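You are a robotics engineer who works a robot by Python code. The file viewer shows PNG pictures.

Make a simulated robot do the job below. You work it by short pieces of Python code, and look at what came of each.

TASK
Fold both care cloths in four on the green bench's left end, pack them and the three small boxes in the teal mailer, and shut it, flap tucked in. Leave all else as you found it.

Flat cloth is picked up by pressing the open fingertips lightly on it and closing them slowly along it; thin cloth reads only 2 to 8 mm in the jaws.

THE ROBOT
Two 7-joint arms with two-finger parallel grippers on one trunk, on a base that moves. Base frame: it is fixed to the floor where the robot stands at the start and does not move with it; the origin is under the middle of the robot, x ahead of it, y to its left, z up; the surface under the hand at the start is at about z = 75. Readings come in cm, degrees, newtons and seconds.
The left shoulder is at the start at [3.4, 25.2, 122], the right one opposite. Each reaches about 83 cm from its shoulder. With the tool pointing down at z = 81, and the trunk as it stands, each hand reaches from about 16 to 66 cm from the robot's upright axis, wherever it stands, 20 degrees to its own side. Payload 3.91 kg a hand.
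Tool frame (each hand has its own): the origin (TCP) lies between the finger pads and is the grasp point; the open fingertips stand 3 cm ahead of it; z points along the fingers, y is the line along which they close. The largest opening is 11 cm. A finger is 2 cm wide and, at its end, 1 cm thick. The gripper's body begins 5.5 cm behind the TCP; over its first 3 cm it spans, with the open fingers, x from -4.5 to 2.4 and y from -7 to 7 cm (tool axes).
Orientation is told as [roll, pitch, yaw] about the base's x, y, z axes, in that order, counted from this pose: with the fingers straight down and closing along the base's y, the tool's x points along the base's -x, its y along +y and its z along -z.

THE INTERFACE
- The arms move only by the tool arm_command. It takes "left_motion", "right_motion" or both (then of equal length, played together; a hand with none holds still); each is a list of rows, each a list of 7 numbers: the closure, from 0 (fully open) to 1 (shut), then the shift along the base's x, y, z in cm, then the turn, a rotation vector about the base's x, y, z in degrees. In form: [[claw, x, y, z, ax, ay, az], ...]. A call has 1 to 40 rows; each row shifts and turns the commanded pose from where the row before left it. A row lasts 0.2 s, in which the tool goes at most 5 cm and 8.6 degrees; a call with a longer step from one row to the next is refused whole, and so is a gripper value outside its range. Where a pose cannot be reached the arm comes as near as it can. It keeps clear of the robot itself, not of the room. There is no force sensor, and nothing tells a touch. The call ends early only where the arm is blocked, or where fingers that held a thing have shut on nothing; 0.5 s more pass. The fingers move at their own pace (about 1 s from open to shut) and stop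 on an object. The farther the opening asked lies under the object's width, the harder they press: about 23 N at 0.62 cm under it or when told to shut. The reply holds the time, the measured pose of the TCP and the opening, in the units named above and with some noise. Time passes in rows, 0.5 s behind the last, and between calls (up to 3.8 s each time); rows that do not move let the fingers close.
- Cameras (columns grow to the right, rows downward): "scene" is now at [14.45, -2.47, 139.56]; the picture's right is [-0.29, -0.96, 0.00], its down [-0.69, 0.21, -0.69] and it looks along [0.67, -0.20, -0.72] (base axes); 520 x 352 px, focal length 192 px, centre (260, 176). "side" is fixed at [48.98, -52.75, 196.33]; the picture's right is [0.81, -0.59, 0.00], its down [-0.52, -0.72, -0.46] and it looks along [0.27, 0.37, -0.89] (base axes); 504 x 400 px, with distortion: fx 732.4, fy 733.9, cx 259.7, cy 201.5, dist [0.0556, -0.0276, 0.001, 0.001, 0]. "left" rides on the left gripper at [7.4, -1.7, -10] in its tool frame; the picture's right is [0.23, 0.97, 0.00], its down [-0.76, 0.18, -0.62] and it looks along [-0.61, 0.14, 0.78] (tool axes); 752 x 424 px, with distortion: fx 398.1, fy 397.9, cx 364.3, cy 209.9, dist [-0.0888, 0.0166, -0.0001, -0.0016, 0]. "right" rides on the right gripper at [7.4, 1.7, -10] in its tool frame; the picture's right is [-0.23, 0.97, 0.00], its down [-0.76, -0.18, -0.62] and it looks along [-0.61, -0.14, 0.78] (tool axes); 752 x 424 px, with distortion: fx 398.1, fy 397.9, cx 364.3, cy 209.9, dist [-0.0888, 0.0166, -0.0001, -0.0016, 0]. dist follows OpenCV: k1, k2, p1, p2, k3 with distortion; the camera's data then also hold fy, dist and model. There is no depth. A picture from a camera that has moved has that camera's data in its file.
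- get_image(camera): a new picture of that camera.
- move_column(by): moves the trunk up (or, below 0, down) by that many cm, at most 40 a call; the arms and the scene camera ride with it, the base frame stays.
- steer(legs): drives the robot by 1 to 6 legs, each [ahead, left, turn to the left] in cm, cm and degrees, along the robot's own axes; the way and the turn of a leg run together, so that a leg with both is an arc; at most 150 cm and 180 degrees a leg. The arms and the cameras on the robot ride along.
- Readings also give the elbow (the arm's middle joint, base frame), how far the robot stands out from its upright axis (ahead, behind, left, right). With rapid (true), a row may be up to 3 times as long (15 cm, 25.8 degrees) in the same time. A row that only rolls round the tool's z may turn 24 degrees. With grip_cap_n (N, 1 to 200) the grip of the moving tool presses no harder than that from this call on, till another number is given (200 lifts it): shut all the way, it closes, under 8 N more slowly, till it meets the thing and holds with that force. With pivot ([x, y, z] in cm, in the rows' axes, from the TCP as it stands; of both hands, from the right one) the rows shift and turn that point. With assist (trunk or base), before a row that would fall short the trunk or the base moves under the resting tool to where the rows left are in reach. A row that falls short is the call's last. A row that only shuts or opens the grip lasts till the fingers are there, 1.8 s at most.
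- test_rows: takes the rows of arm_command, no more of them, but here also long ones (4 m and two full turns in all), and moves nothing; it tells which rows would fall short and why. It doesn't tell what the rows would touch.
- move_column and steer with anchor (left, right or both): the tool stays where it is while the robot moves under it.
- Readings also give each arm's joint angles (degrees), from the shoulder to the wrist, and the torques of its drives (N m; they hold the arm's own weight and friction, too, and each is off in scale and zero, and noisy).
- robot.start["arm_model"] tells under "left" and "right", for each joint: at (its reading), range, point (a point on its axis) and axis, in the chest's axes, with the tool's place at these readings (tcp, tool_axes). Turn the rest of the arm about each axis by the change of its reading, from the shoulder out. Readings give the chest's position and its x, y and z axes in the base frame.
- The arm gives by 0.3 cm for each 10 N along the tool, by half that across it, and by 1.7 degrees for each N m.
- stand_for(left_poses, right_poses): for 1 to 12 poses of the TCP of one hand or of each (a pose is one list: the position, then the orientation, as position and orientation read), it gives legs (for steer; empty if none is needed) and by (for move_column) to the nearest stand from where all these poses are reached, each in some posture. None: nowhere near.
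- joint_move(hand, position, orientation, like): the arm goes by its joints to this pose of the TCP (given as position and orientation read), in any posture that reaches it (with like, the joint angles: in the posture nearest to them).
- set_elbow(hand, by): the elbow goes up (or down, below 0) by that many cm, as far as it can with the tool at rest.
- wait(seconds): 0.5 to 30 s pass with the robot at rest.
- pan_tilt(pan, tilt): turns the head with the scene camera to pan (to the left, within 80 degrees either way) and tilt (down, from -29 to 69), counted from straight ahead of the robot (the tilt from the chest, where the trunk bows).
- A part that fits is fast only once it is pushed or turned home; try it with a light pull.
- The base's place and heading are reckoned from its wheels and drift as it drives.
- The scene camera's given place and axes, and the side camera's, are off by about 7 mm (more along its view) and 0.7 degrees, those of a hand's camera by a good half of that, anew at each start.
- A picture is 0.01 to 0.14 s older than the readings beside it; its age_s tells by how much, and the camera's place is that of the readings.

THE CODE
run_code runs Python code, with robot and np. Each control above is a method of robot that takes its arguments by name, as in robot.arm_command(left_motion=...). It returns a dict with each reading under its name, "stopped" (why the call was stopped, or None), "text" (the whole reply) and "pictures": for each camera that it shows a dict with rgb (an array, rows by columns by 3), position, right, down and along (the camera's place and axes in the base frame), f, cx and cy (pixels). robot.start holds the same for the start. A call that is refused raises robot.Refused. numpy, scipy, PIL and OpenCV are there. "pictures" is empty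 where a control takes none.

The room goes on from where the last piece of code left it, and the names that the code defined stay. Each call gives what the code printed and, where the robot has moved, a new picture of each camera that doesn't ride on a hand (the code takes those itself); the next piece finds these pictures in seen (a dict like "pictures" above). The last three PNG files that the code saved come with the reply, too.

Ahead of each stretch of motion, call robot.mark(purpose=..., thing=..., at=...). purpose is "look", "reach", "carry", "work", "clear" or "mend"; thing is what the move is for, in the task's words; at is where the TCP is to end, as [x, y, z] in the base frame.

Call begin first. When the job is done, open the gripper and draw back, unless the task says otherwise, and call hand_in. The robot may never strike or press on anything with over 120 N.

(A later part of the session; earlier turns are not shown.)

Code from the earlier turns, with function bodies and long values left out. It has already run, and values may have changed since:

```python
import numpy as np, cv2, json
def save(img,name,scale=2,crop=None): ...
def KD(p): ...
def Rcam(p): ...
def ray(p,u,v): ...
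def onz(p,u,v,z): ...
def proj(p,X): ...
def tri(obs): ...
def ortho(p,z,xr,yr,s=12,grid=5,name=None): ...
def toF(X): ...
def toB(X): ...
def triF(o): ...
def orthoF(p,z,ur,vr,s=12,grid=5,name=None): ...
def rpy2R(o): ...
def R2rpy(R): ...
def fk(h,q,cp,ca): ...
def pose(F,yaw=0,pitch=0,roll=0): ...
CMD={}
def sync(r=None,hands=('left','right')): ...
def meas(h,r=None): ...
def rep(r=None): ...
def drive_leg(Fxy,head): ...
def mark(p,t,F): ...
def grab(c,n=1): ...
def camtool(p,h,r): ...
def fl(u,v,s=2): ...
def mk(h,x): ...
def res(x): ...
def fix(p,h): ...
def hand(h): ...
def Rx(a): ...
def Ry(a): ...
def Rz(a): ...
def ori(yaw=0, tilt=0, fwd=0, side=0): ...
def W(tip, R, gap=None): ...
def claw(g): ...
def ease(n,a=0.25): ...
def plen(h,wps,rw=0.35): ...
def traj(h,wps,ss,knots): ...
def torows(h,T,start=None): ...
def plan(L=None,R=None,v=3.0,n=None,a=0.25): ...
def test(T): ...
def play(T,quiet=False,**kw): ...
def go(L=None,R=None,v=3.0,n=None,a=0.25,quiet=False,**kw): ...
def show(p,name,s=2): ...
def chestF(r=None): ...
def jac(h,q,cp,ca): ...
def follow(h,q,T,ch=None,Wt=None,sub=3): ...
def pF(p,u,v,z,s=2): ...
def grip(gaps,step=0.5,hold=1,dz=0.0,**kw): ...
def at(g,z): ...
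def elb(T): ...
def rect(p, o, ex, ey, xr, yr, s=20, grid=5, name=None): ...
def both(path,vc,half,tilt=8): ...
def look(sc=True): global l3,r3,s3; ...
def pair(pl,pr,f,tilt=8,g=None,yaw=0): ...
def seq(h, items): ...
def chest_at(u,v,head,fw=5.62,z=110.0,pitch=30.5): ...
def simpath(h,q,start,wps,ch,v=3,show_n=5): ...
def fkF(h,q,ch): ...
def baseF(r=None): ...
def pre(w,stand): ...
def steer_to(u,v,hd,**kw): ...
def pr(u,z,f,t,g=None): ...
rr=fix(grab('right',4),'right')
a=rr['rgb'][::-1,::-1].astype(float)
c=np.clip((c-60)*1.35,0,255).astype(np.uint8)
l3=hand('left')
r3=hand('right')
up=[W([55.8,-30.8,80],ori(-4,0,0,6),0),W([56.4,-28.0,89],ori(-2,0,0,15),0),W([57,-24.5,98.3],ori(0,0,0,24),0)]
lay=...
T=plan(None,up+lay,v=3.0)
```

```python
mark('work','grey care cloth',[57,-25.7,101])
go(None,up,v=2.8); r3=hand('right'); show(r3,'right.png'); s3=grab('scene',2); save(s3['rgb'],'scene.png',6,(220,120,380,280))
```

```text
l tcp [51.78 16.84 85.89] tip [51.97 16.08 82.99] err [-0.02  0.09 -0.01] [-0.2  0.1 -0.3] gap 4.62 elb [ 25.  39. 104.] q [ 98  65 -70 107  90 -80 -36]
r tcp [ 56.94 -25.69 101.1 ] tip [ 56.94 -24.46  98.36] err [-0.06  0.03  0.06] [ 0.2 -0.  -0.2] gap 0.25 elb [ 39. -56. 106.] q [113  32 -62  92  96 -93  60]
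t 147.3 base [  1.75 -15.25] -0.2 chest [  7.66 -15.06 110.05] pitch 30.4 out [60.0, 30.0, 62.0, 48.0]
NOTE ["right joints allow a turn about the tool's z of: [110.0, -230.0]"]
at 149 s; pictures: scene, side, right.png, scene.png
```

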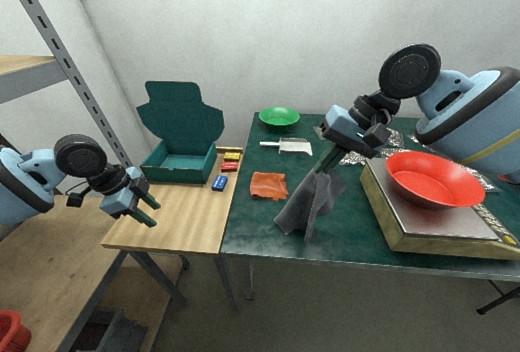

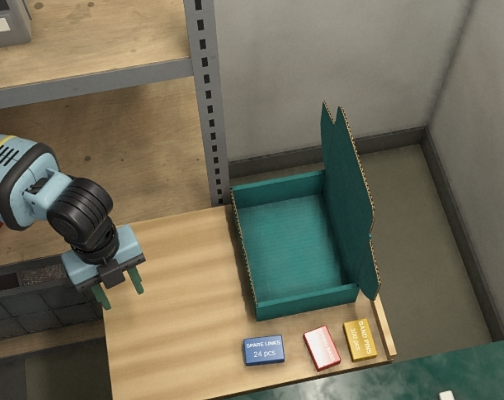

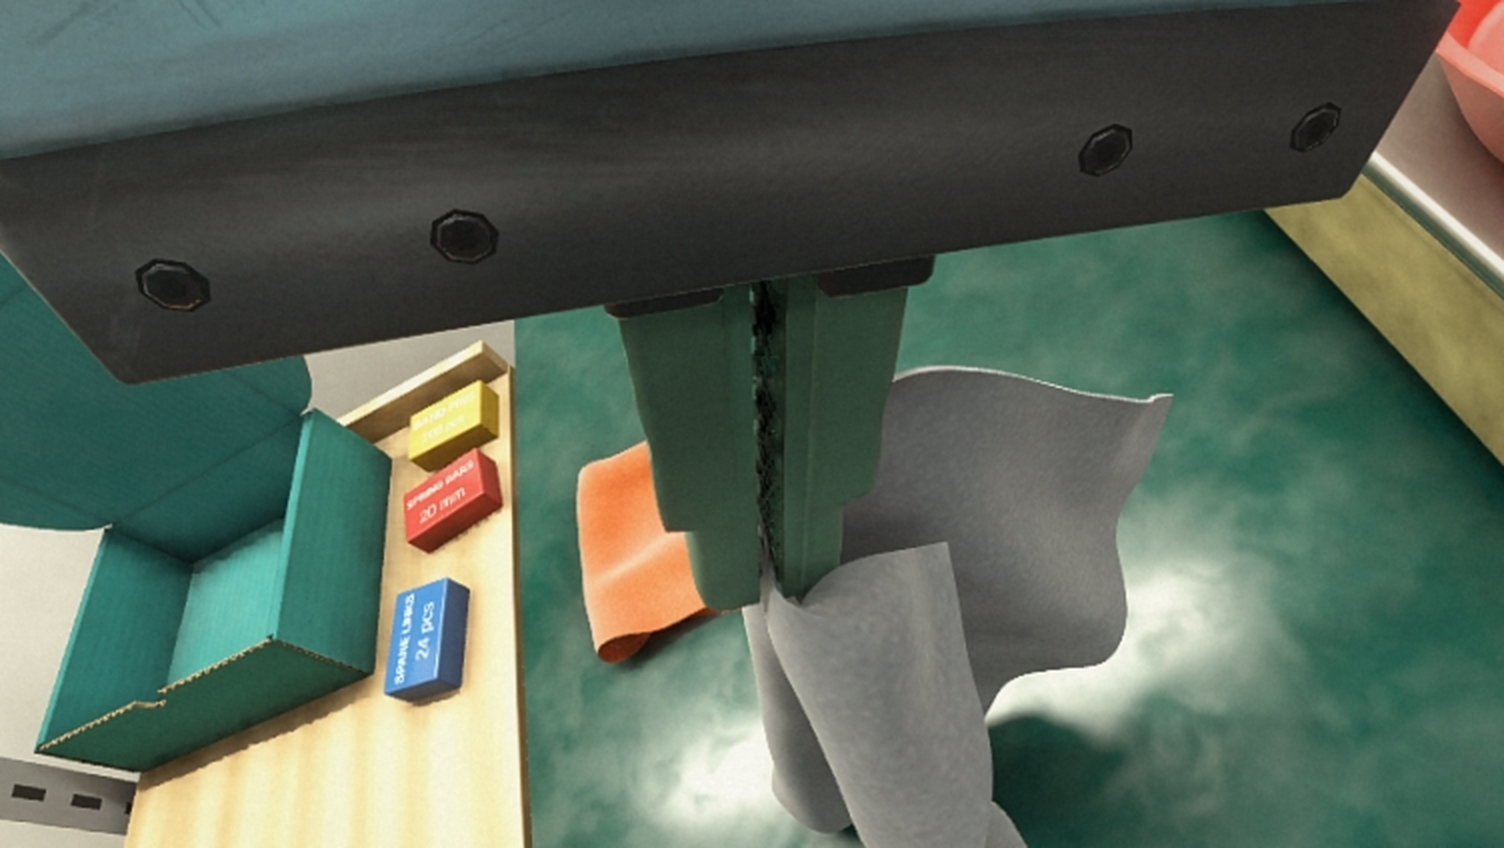

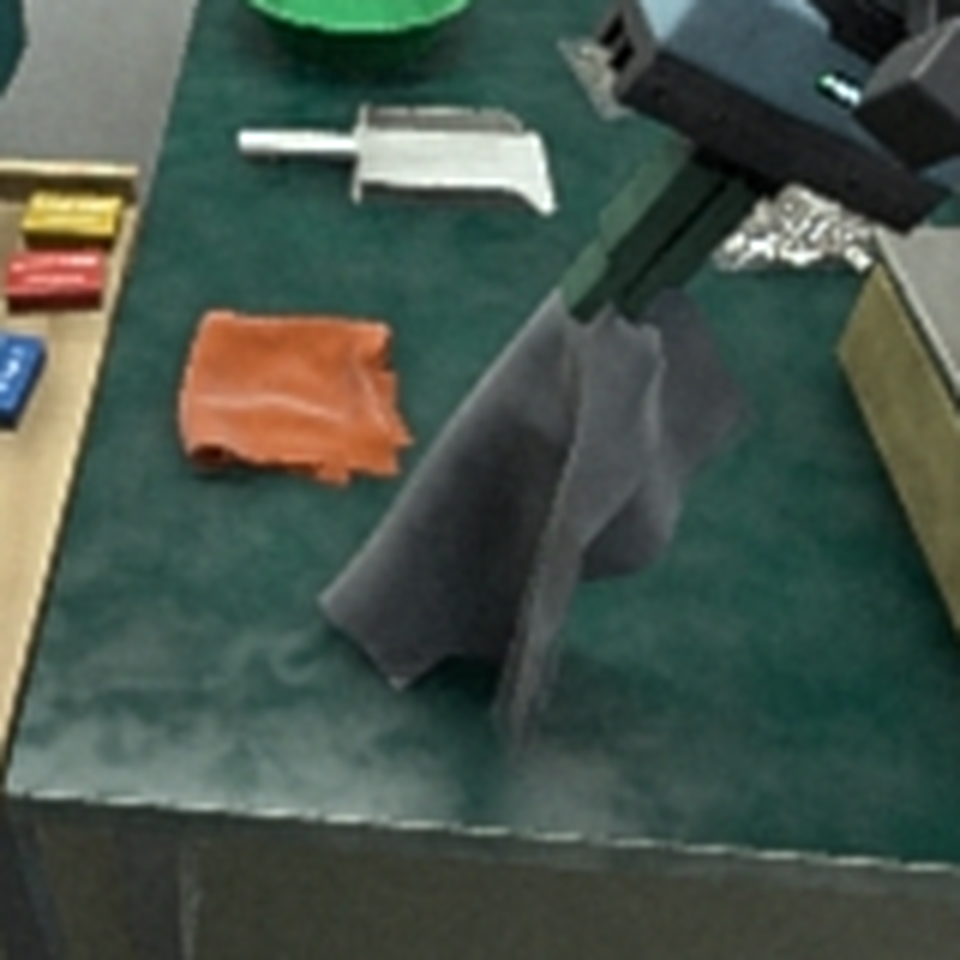

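```python
rr=fix(grab('right',3),'right'); ss=grab('scene',6)
def sp(x,y,s=6,o=(220,120)): return (o[0]+(x-0.5*(s-1))/s,o[1]+(y-0.5*(s-1))/s)
for nm,a,b in [('A',(948,543),(660,330)),('foldend',(1170,396),(755,410)),('knee',(1115,660),(668,545))]:
    print(nm,triF([(rr,*fl(*a)),(ss,*sp(*b))]))
for nm,b in [('l1',(320,600)),('l2',(400,688)),('l3',(515,745))]:
    print(nm,[toF(onz(ss,*sp(*b),z)).round(1) for z in(75.2,78,81)])
a=ss['rgb'][150:255,262:360].astype(float); a=np.clip((a-25)*2.2,0,255).astype(np.uint8); save(a,'scene.png',10)
a=rr['rgb'][::-1,::-1].astype(float)[150:424,330:620]; a=np.clip((a-25)*1.5,0,255).astype(np.uint8); save(a,'right.png',3.5)
```

```text
A (array([ 56.23, -27.26,  98.18]), [0.59, 0.59])
foldend (array([ 61.56, -34.24,  89.61]), [0.3, 0.3])
knee (array([ 56.13, -29.96,  86.62]), [0.09, 0.09])
l1 [array([ 60.2, -15.4,  75.2]), array([ 58.2, -15.3,  78. ]), array([ 56.1, -15.2,  81. ])]
l2 [array([ 55.3, -19.5,  75.2]), array([ 53.6, -19.2,  78. ]), array([ 51.8, -18.9,  81. ])]
l3 [array([ 52.7, -24.9,  75.2]), array([ 51.2, -24.3,  78. ]), array([ 49.5, -23.7,  81. ])]
at 151 s; pictures: scene.png, right.png
```

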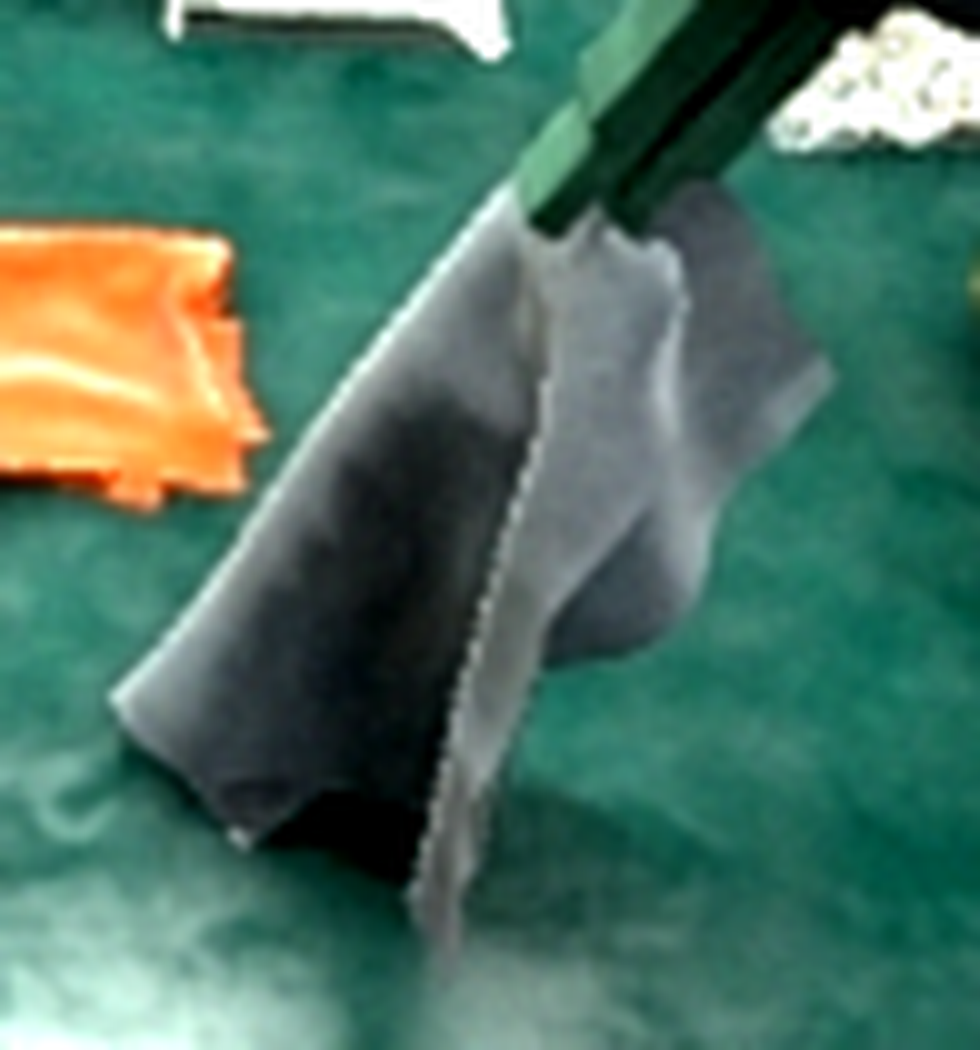

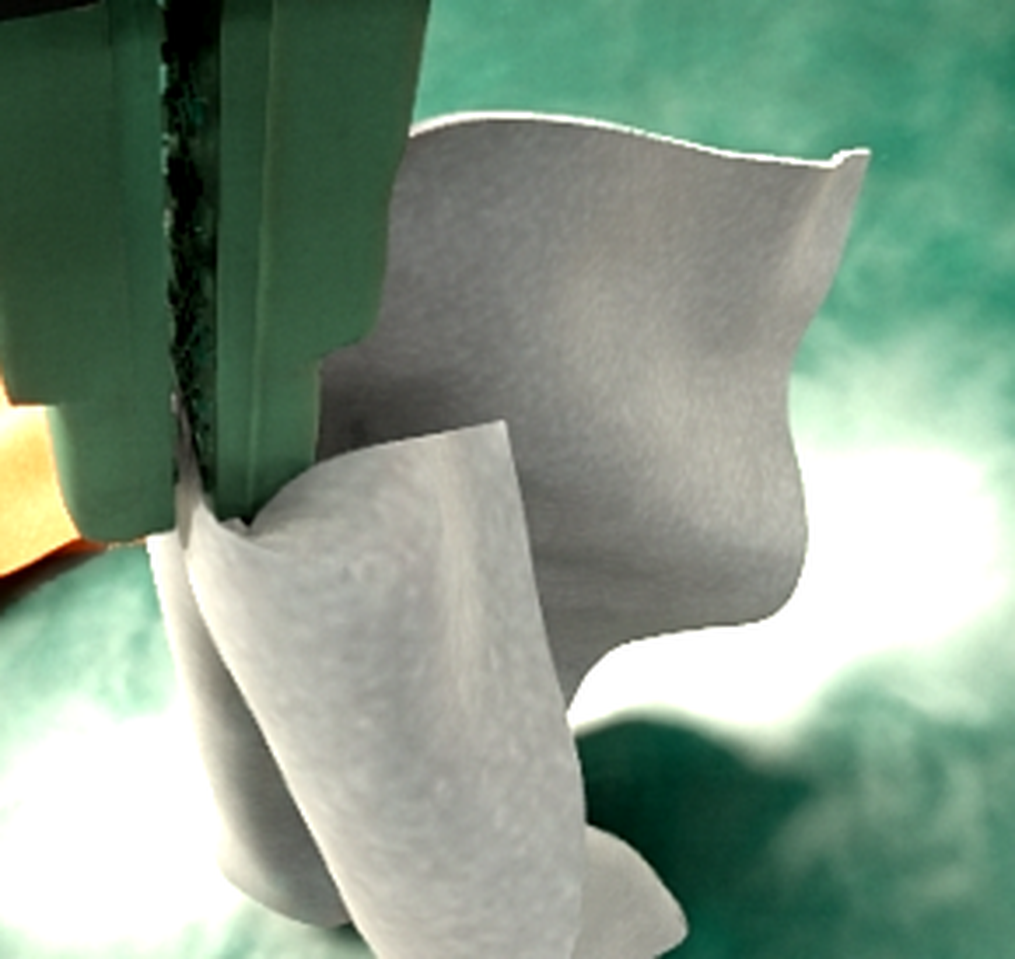

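```python
Rw=[W([57,-25.5,101.5],ori(20,0,0,25),0),W([57,-27,102.5],ori(80,0,0,27),0),W([57,-28,102.5],ori(145,0,0,27),0)]
Lw=[W([53,12,86],ori(-82,20),4.6),W([55.5,4,91],ori(-95,28),4.6),W([58,-3,94],ori(-105,32),4.6)]
T=plan(Lw,Rw,v=3.0); test(T); elb(T)
```

```text
test 22 rows: every row is in reach
l 0 elb [ 25.  39. 104.] wr [ 51.  21. 104.] q [ 98.  65. -69. 107.  90. -80. -36.] e 0.0
l 4 elb [ 28.  38. 104.] wr [ 52.  19. 107.] q [100.  60. -67. 105.  95. -82. -40.] e 0.0
l 7 elb [ 30.  36. 104.] wr [ 54.  17. 109.] q [103.  55. -66. 102.  98. -84. -43.] e 0.0
l 10 elb [ 32.  34. 104.] wr [ 56.  15. 110.] q [104.  50. -65.  98. 101. -85. -47.] e 0.0
l 14 elb [ 35.  31. 104.] wr [ 58.  12. 112.] q [106.  43. -65.  92. 103. -87. -51.] e 0.0
l 18 elb [ 37.  28. 104.] wr [ 60.   9. 112.] q [108.  37. -65.  86. 105. -89. -55.] e 0.0
l 21 elb [ 38.  27. 104.] wr [ 61.   8. 113.] q [109.  35. -65.  84. 105. -90. -56.] e 0.0
r 0 elb [ 39. -56. 107.] wr [ 57. -34. 119.] q [113.  32. -62.  91.  97. -93.  58.] e 0.0
r 4 elb [ 39. -56. 108.] wr [ 57. -35. 122.] q [115.  32. -60.  90.  99. -96.  36.] e 0.0
r 7 elb [ 39. -56. 107.] wr [ 57. -36. 122.] q [114.  33. -58.  90.  99. -97.  11.] e 0.0
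r 10 elb [ 39. -56. 107.] wr [ 57. -37. 122.] q [113.  33. -56.  90.  99. -98. -14.] e 0.0
r 14 elb [ 38. -57. 107.] wr [ 57. -37. 122.] q [112.  33. -54.  90.  98. -99. -47.] e 0.0
r 18 elb [ 38. -57. 106.] wr [ 57. -38. 122.] q [ 111.   33.  -53.   90.   98. -100.  -78.] e 0.0
r 21 elb [ 38. -57. 106.] wr [ 57. -38. 122.] q [ 111.   33.  -52.   90.   98. -100.  -87.] e 0.0
at 151 s; pictures: scene, side
```

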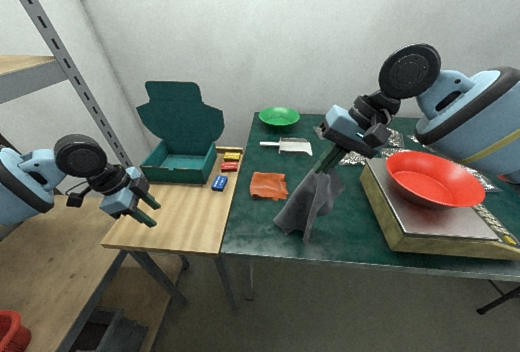

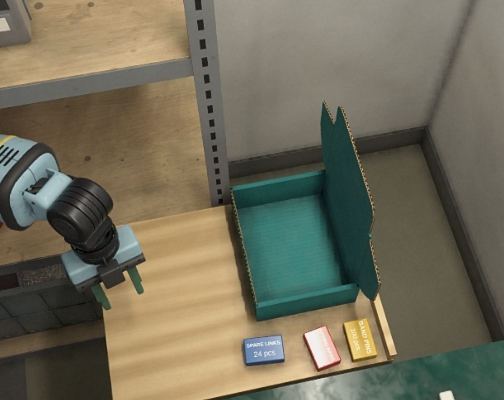

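```python
mark('mend','grey care cloth',[57,-29.4,105.2])
play(T); look(False); s3=grab('scene',2); save(s3['rgb'],'scene.png',6,(220,110,380,270))
```

```text
l tcp [58.41 -1.36 96.5 ] tip [58.   -2.89 93.95] err [-0.    0.1  -0.04] [ 0.2 -0.1  0.2] gap 4.62 elb [ 38.  27. 104.] q [108  35 -64  84 105 -90 -56]
r tcp [ 56.98 -29.31 105.21] tip [ 56.98 -27.95 102.54] err [-0.02  0.05  0.04] [-0.1  0.2  0. ] gap 0.25 elb [ 38. -56. 106.] q [ 111   33  -51   90   97 -101  -87]
t 155.8 base [  1.74 -15.25] -0.2 chest [  7.67 -15.05 110.03] pitch 30.5 out [65.0, 30.0, 50.0, 49.0]
NOTE ["left joints allow a turn about the tool's z of: [110.0, -260.0]", "right joints allow a turn about the tool's z of: [260.0, -80.0]"]
at 159 s; pictures: scene, side, left.png, right.png, scene.png
```

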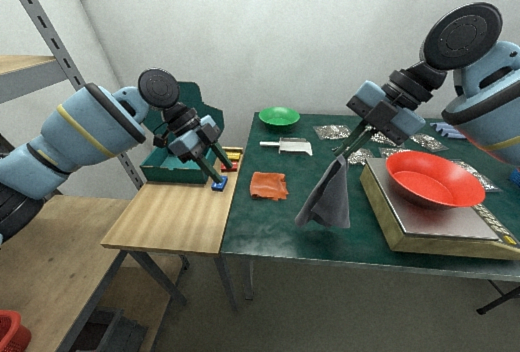

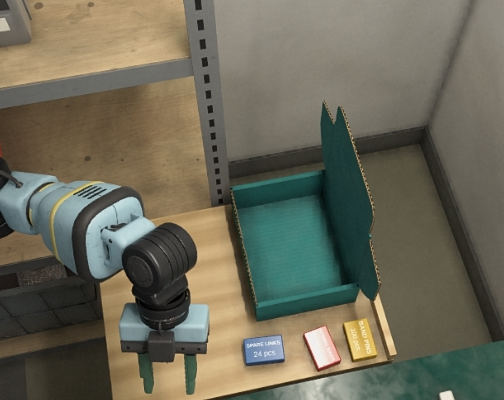

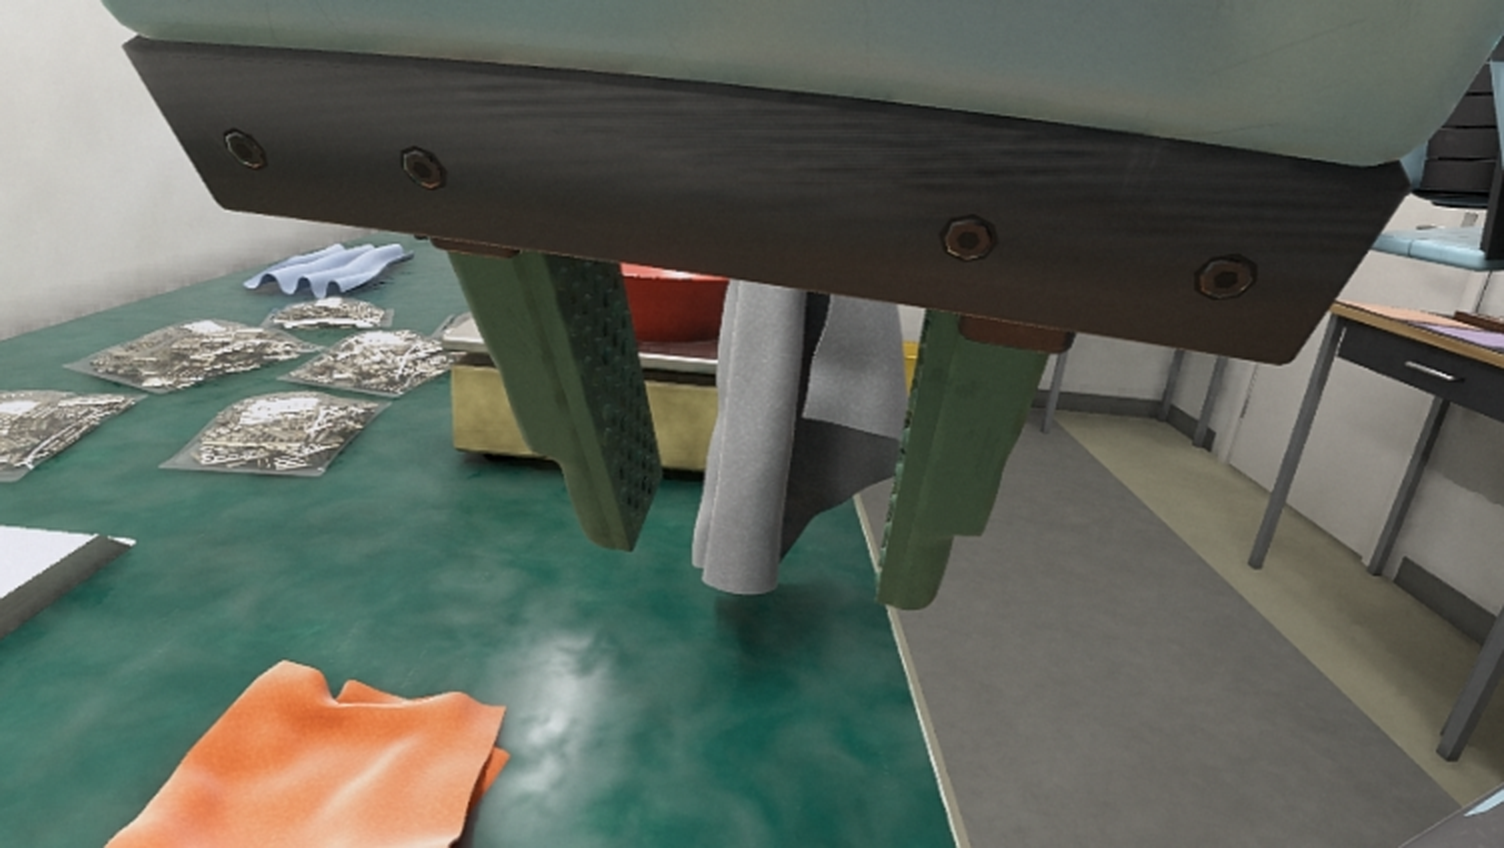

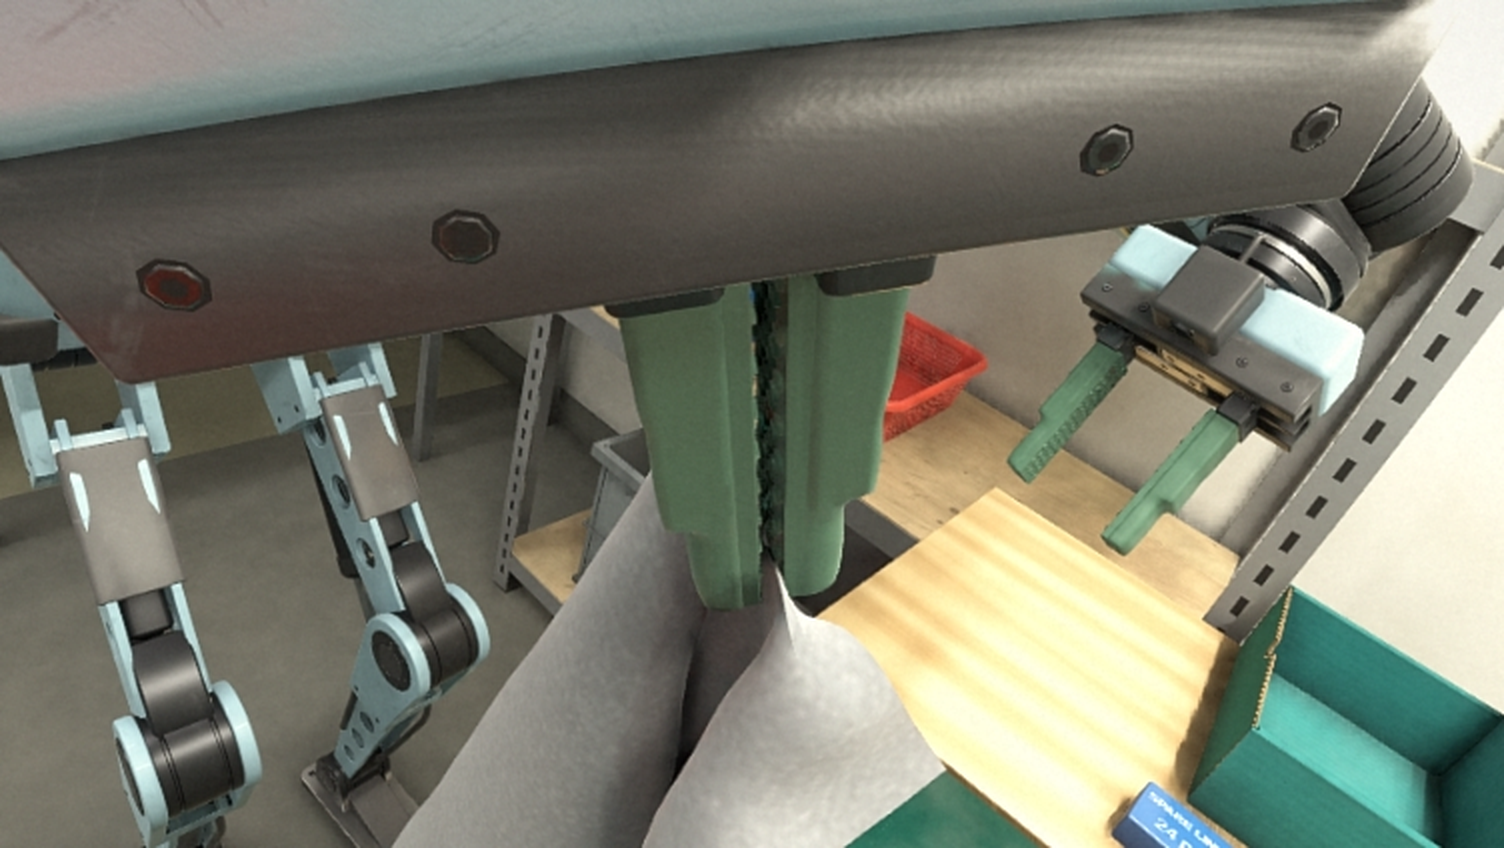

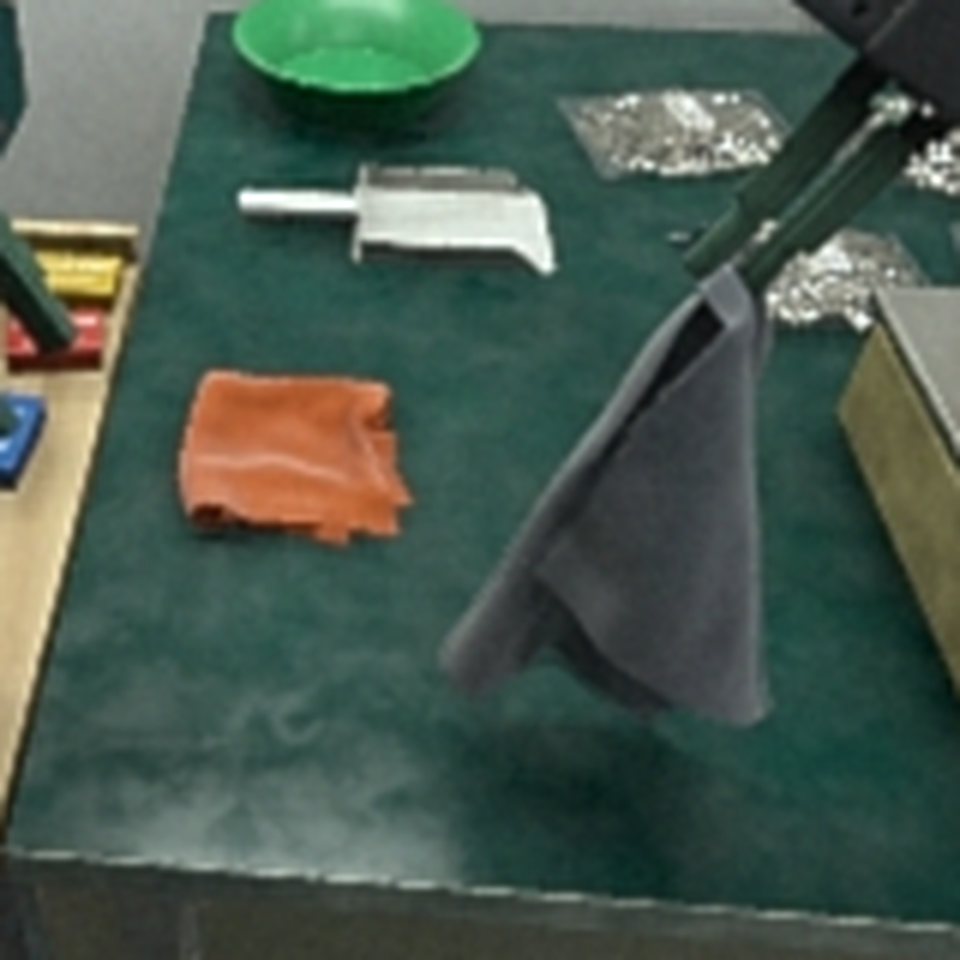

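```python
ll=fix(grab('left',2),'left'); ss=grab('scene',5)
def sp(x,y,s=6,o=(220,110)): return (o[0]+(x-0.5*(s-1))/s,o[1]+(y-0.5*(s-1))/s)
for nm,a,b in [('B',(803,417),(530,572)),('tube bottom',(740,594),(455,680)),('edge mid',(826,320),(650,400))]:
    print(nm,triF([(ll,*fl(*a)),(ss,*sp(*b))]))
a=ss['rgb'][145:240,285:360].astype(float); a=np.clip((a-20)*2.2,0,255).astype(np.uint8); save(a,'scene.png',11)
a=ll['rgb'][::-1,::-1].astype(float)[130:320,320:480]; a=np.clip((a-15)*1.3,0,255).astype(np.uint8); save(a,'left.png',5.5)
```

```text
B (array([ 54.95, -23.39,  89.27]), [0.25, 0.25])
tube bottom (array([ 56.58, -21.83,  80.09]), [0.4, 0.4])
edge mid (array([ 55.55, -26.09,  95.31]), [2.67, 2.67])
at 160 s; pictures: scene.png, left.png
```

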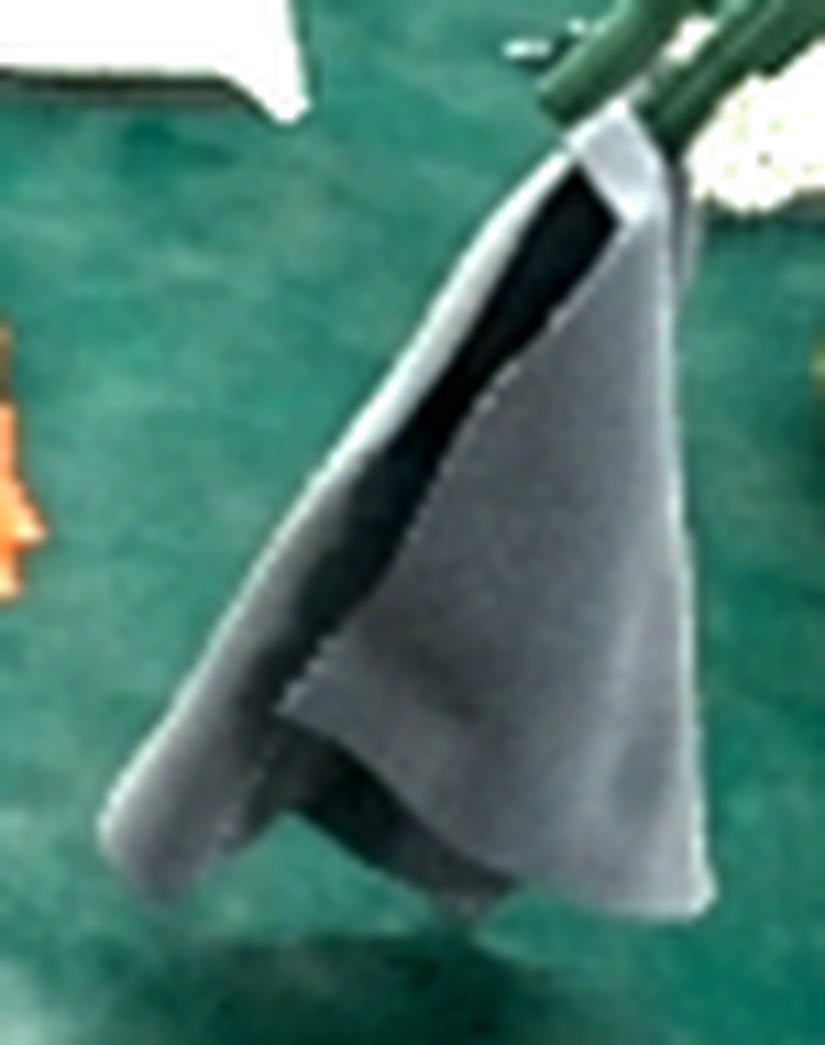

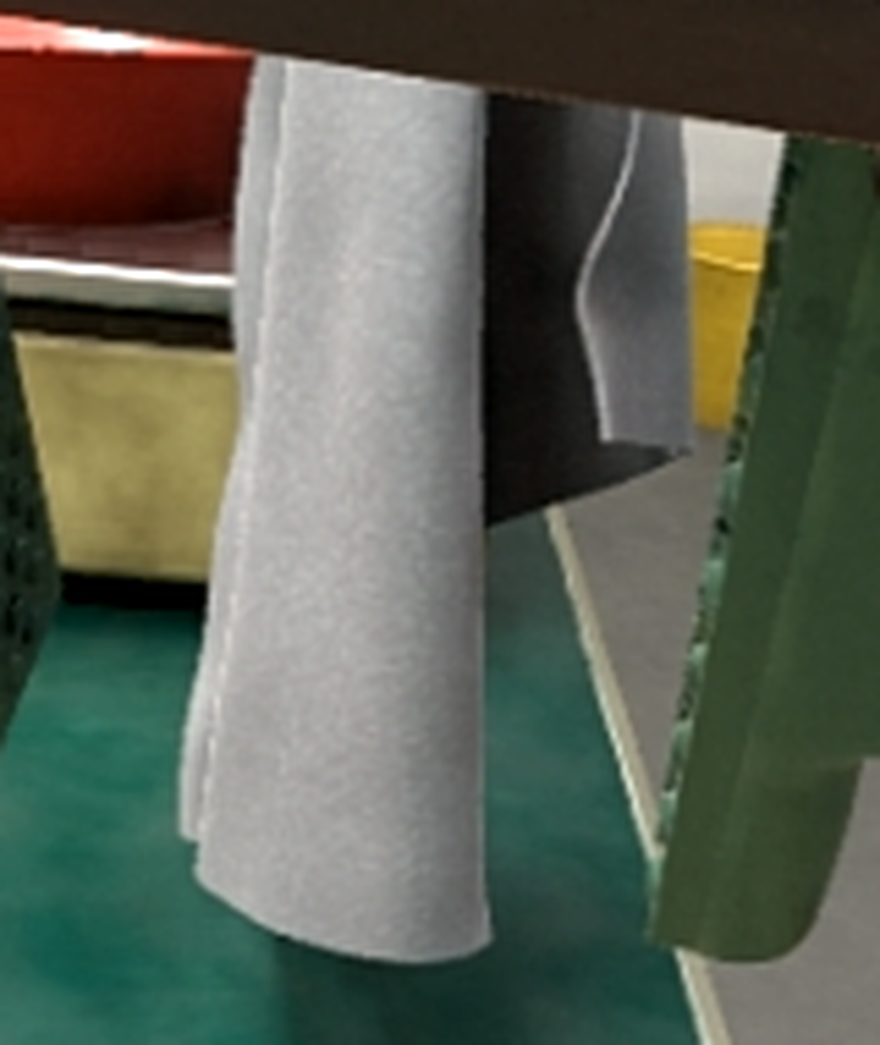

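```python
Qg=ori(-110,76); zg=Qg[:,2]; yg=Qg[:,1]; print(zg.round(2),yg.round(2))
Bc=np.array([54.95,-23.39,89.3]); nrm=np.array([0.94,-0.34,0])
pre_t=Bc+np.array([0,0,1.1])-2.5*zg-0.6*nrm
Lw=[W([57.5,-11,93],ori(-108,55),3.5),W(pre_t,Qg,2.6)]
T=plan(Lw,None,v=3.0); test(T); elb(T); print(pre_t)
mark('mend','grey care cloth',pre_t-3*zg)
play(T); l3=hand('left'); show(l3,'left.png'); s3=grab('scene',2); save(s3['rgb'],'scene.png',6,(220,110,380,270))
```

```text
[-0.33 -0.91 -0.24] [ 0.94 -0.34  0.  ]
test 8 rows: every row is in reach
l 0 elb [ 38.  27. 104.] wr [ 61.   8. 112.] q [107.  34. -63.  83. 106. -89. -57.] e 0.0
l 1 elb [ 38.  26. 102.] wr [ 62.   8. 110.] q [104.  32. -61.  81. 109. -86. -59.] e 0.0
l 2 elb [ 38.  24. 100.] wr [ 63.   7. 107.] q [101.  30. -59.  78. 113. -83. -63.] e 0.0
l 4 elb [38. 21. 97.] wr [ 63.   4. 102.] q [ 94.  24. -56.  75. 118. -78. -68.] e 0.0
l 5 elb [38. 20. 95.] wr [ 63.   2. 100.] q [ 91.  21. -55.  73. 120. -76. -71.] e 0.0
l 6 elb [38. 18. 93.] wr [63. -0. 97.] q [ 89.  18. -54.  71. 122. -74. -73.] e 0.0
l 7 elb [38. 17. 93.] wr [63. -1. 96.] q [ 87.  16. -54.  71. 123. -73. -74.] e 0.0
[ 55.22 -20.91  91.  ]
l tcp [ 56.22 -18.13  91.74] tip [ 55.23 -20.86  91.  ] err [0.01 0.05 0.01] [ 0.2 -0.   0. ] gap 2.73 elb [38. 17. 93.] q [ 88  16 -54  71 123 -73 -74]
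r tcp [ 56.98 -29.29 105.23] tip [ 56.98 -27.93 102.55] err [-0.02  0.08  0.06] [-0.2  0.2 -0.1] gap 0.25 elb [ 38. -56. 106.] q [ 111   33  -51   90   97 -101  -87]
t 162.3 base [  1.75 -15.25] -0.2 chest [  7.66 -15.04 110.03] pitch 30.5 out [66.0, 30.0, 40.0, 49.0]
NOTE ["left joints allow a turn about the tool's z of: [100.0, -260.0]"]
at 163 s; pictures: scene, side, left.png, scene.png
```

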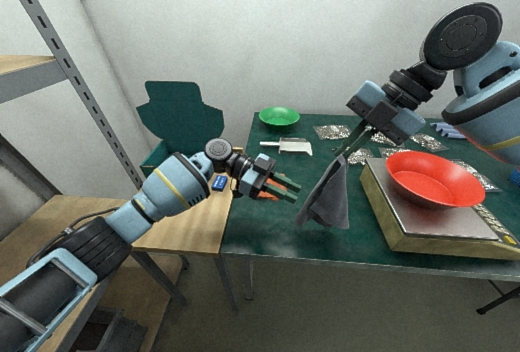

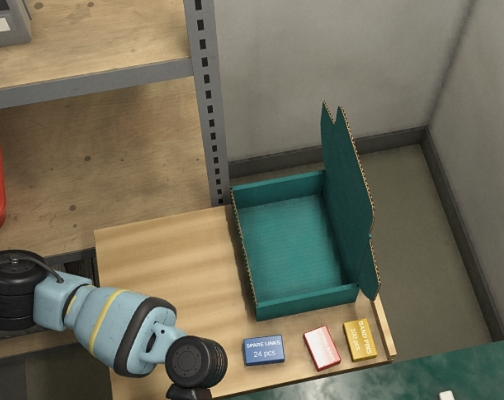

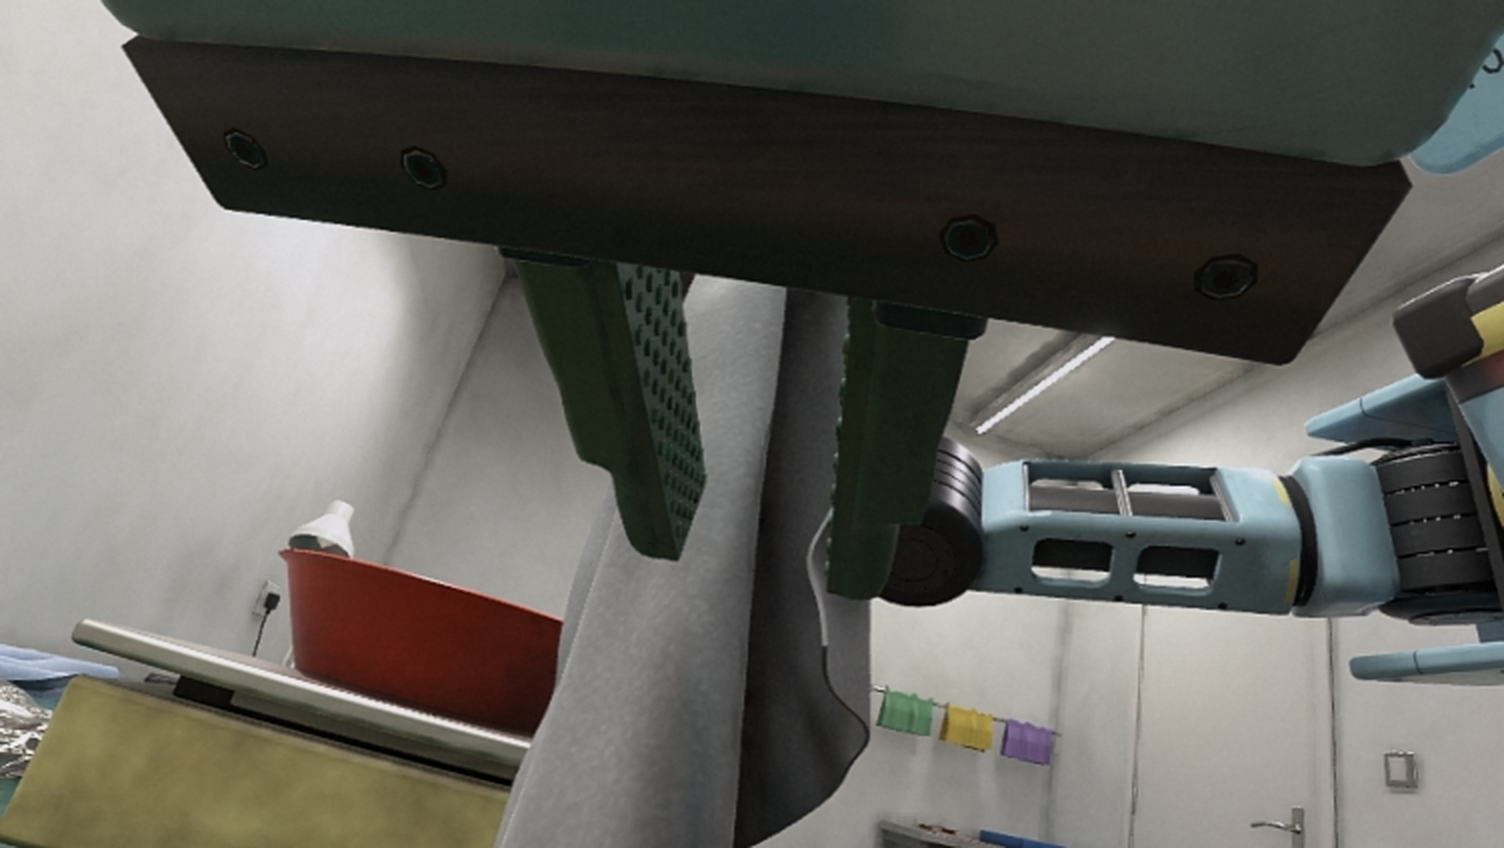

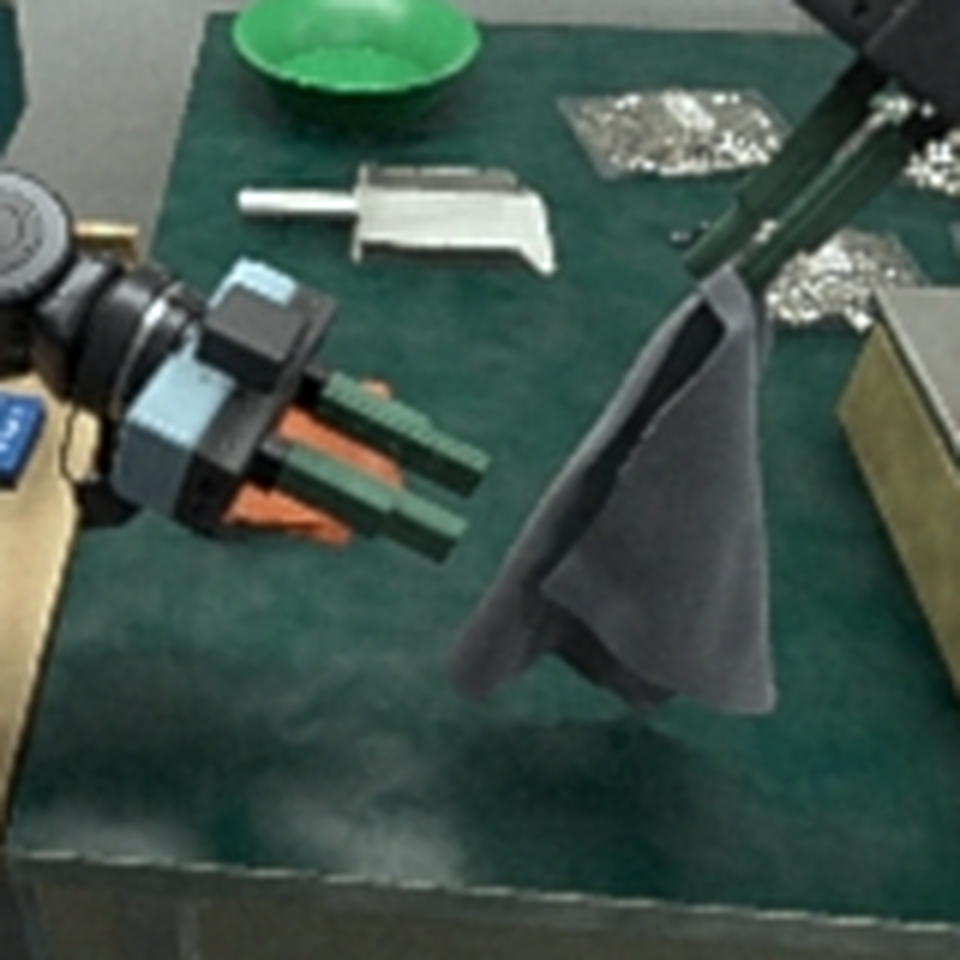

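```python
ims=[];sc=[]
for i in range(5):
    p=hand('left'); ims.append(p['rgb'][::-1,::-1][230:400,350:460]); print(p['t'],end=' ')
l3=p; ss=grab('scene',2)
save(np.clip(np.hstack(ims).astype(float)*1.5,0,255).astype(np.uint8),'left.png',3)
a=ss['rgb'][145:240,285:360].astype(float); a=np.clip((a-20)*2.2,0,255).astype(np.uint8); save(a,'scene.png',11)
X,e=triF([(l3,*fl(825,645)),(s3,*sp(540,585))]); print(X,e)
p_,R_=meas('left'); print('tool',(R_.T@(X-p_)).round(2))
```

```text
None None None None None [ 53.25 -23.48  90.02] [0.58, 0.58]
tool [ 0.19 -0.96  6.29]
at 163 s; pictures: left.png, scene.png
```

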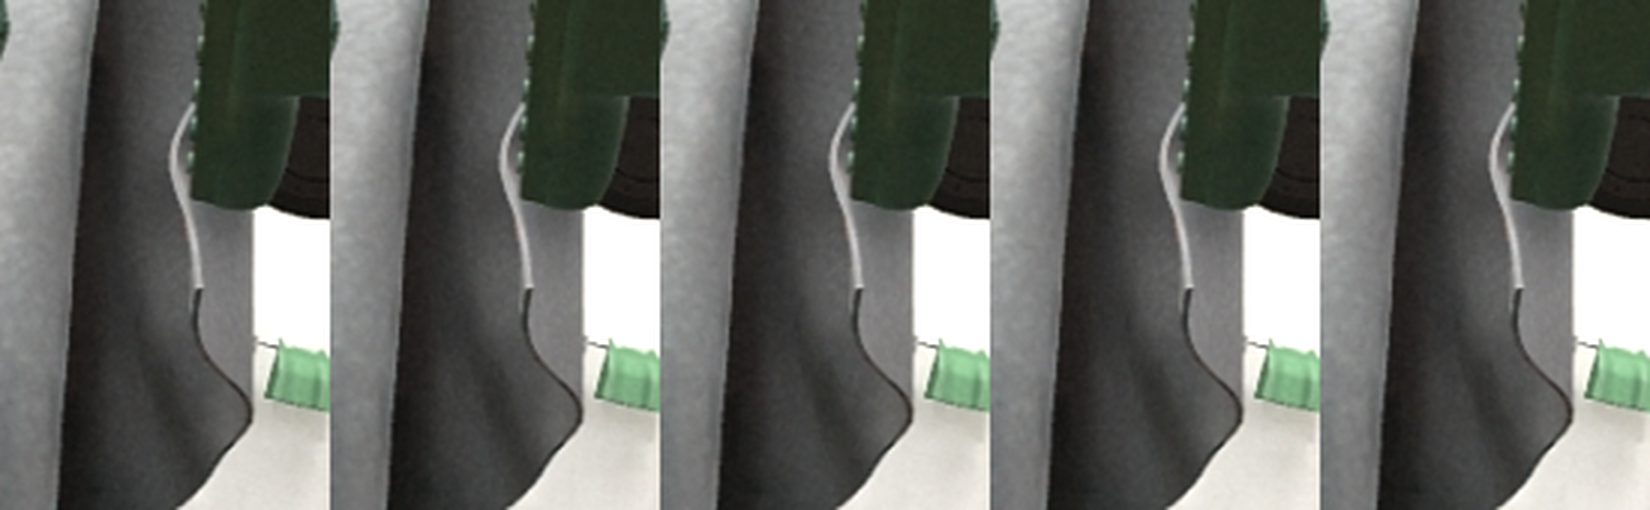

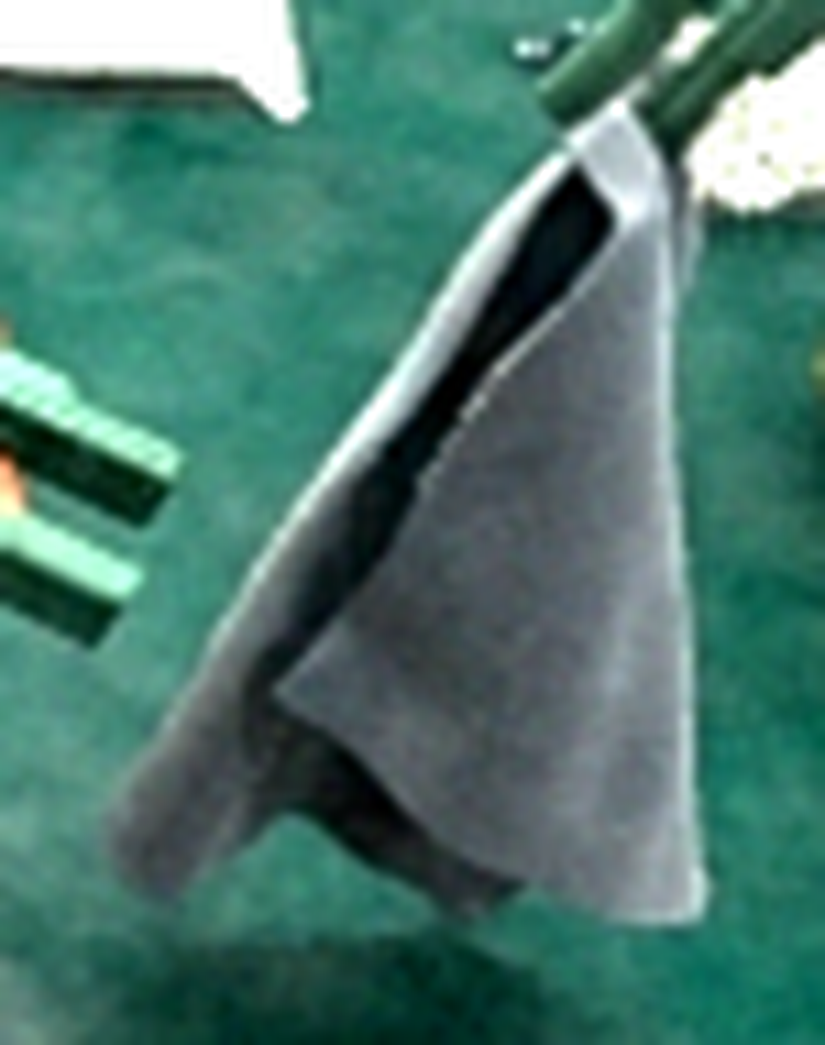

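```python
p0,R0_=CMD['left']; t0=p0+3*R0_[:,2]
ta=t0+R0_@np.array([-0.8,-1.45,1.6]); tb=t0+R0_@np.array([-1.1,-1.45,5.3])
mark('mend','grey care cloth',tb-3*R0_[:,2])
play({'left':seq('left',[(ta,R0_,2.1,2),(tb,R0_,2.1,3)])}); l3=hand('left'); show(l3,'left.png'); s3=grab('scene',2); save(s3['rgb'],'scene.png',8,(250,130,370,250))
```

```text
l tcp [ 52.98 -22.71  91.54] tip [ 51.98 -25.44  90.8 ] err [-0.02  0.05  0.02] [0.2 0.  0. ] gap 2.14 elb [37. 16. 92.] q [ 86  14 -57  77 120 -66 -70]
r tcp [ 56.98 -29.29 105.23] tip [ 56.98 -27.93 102.55] err [-0.02  0.08  0.06] [-0.2  0.2 -0.1] gap 0.25 elb [ 38. -56. 106.] q [ 111   33  -51   90   97 -101  -87]
t 164.4 base [  1.75 -15.25] -0.2 chest [  7.67 -15.04 110.01] pitch 30.5 out [63.0, 30.0, 39.0, 49.0]
NOTE ["left joints allow a turn about the tool's z of: [100.0, -260.0]"]
at 166 s; pictures: scene, side, left.png, scene.png
```

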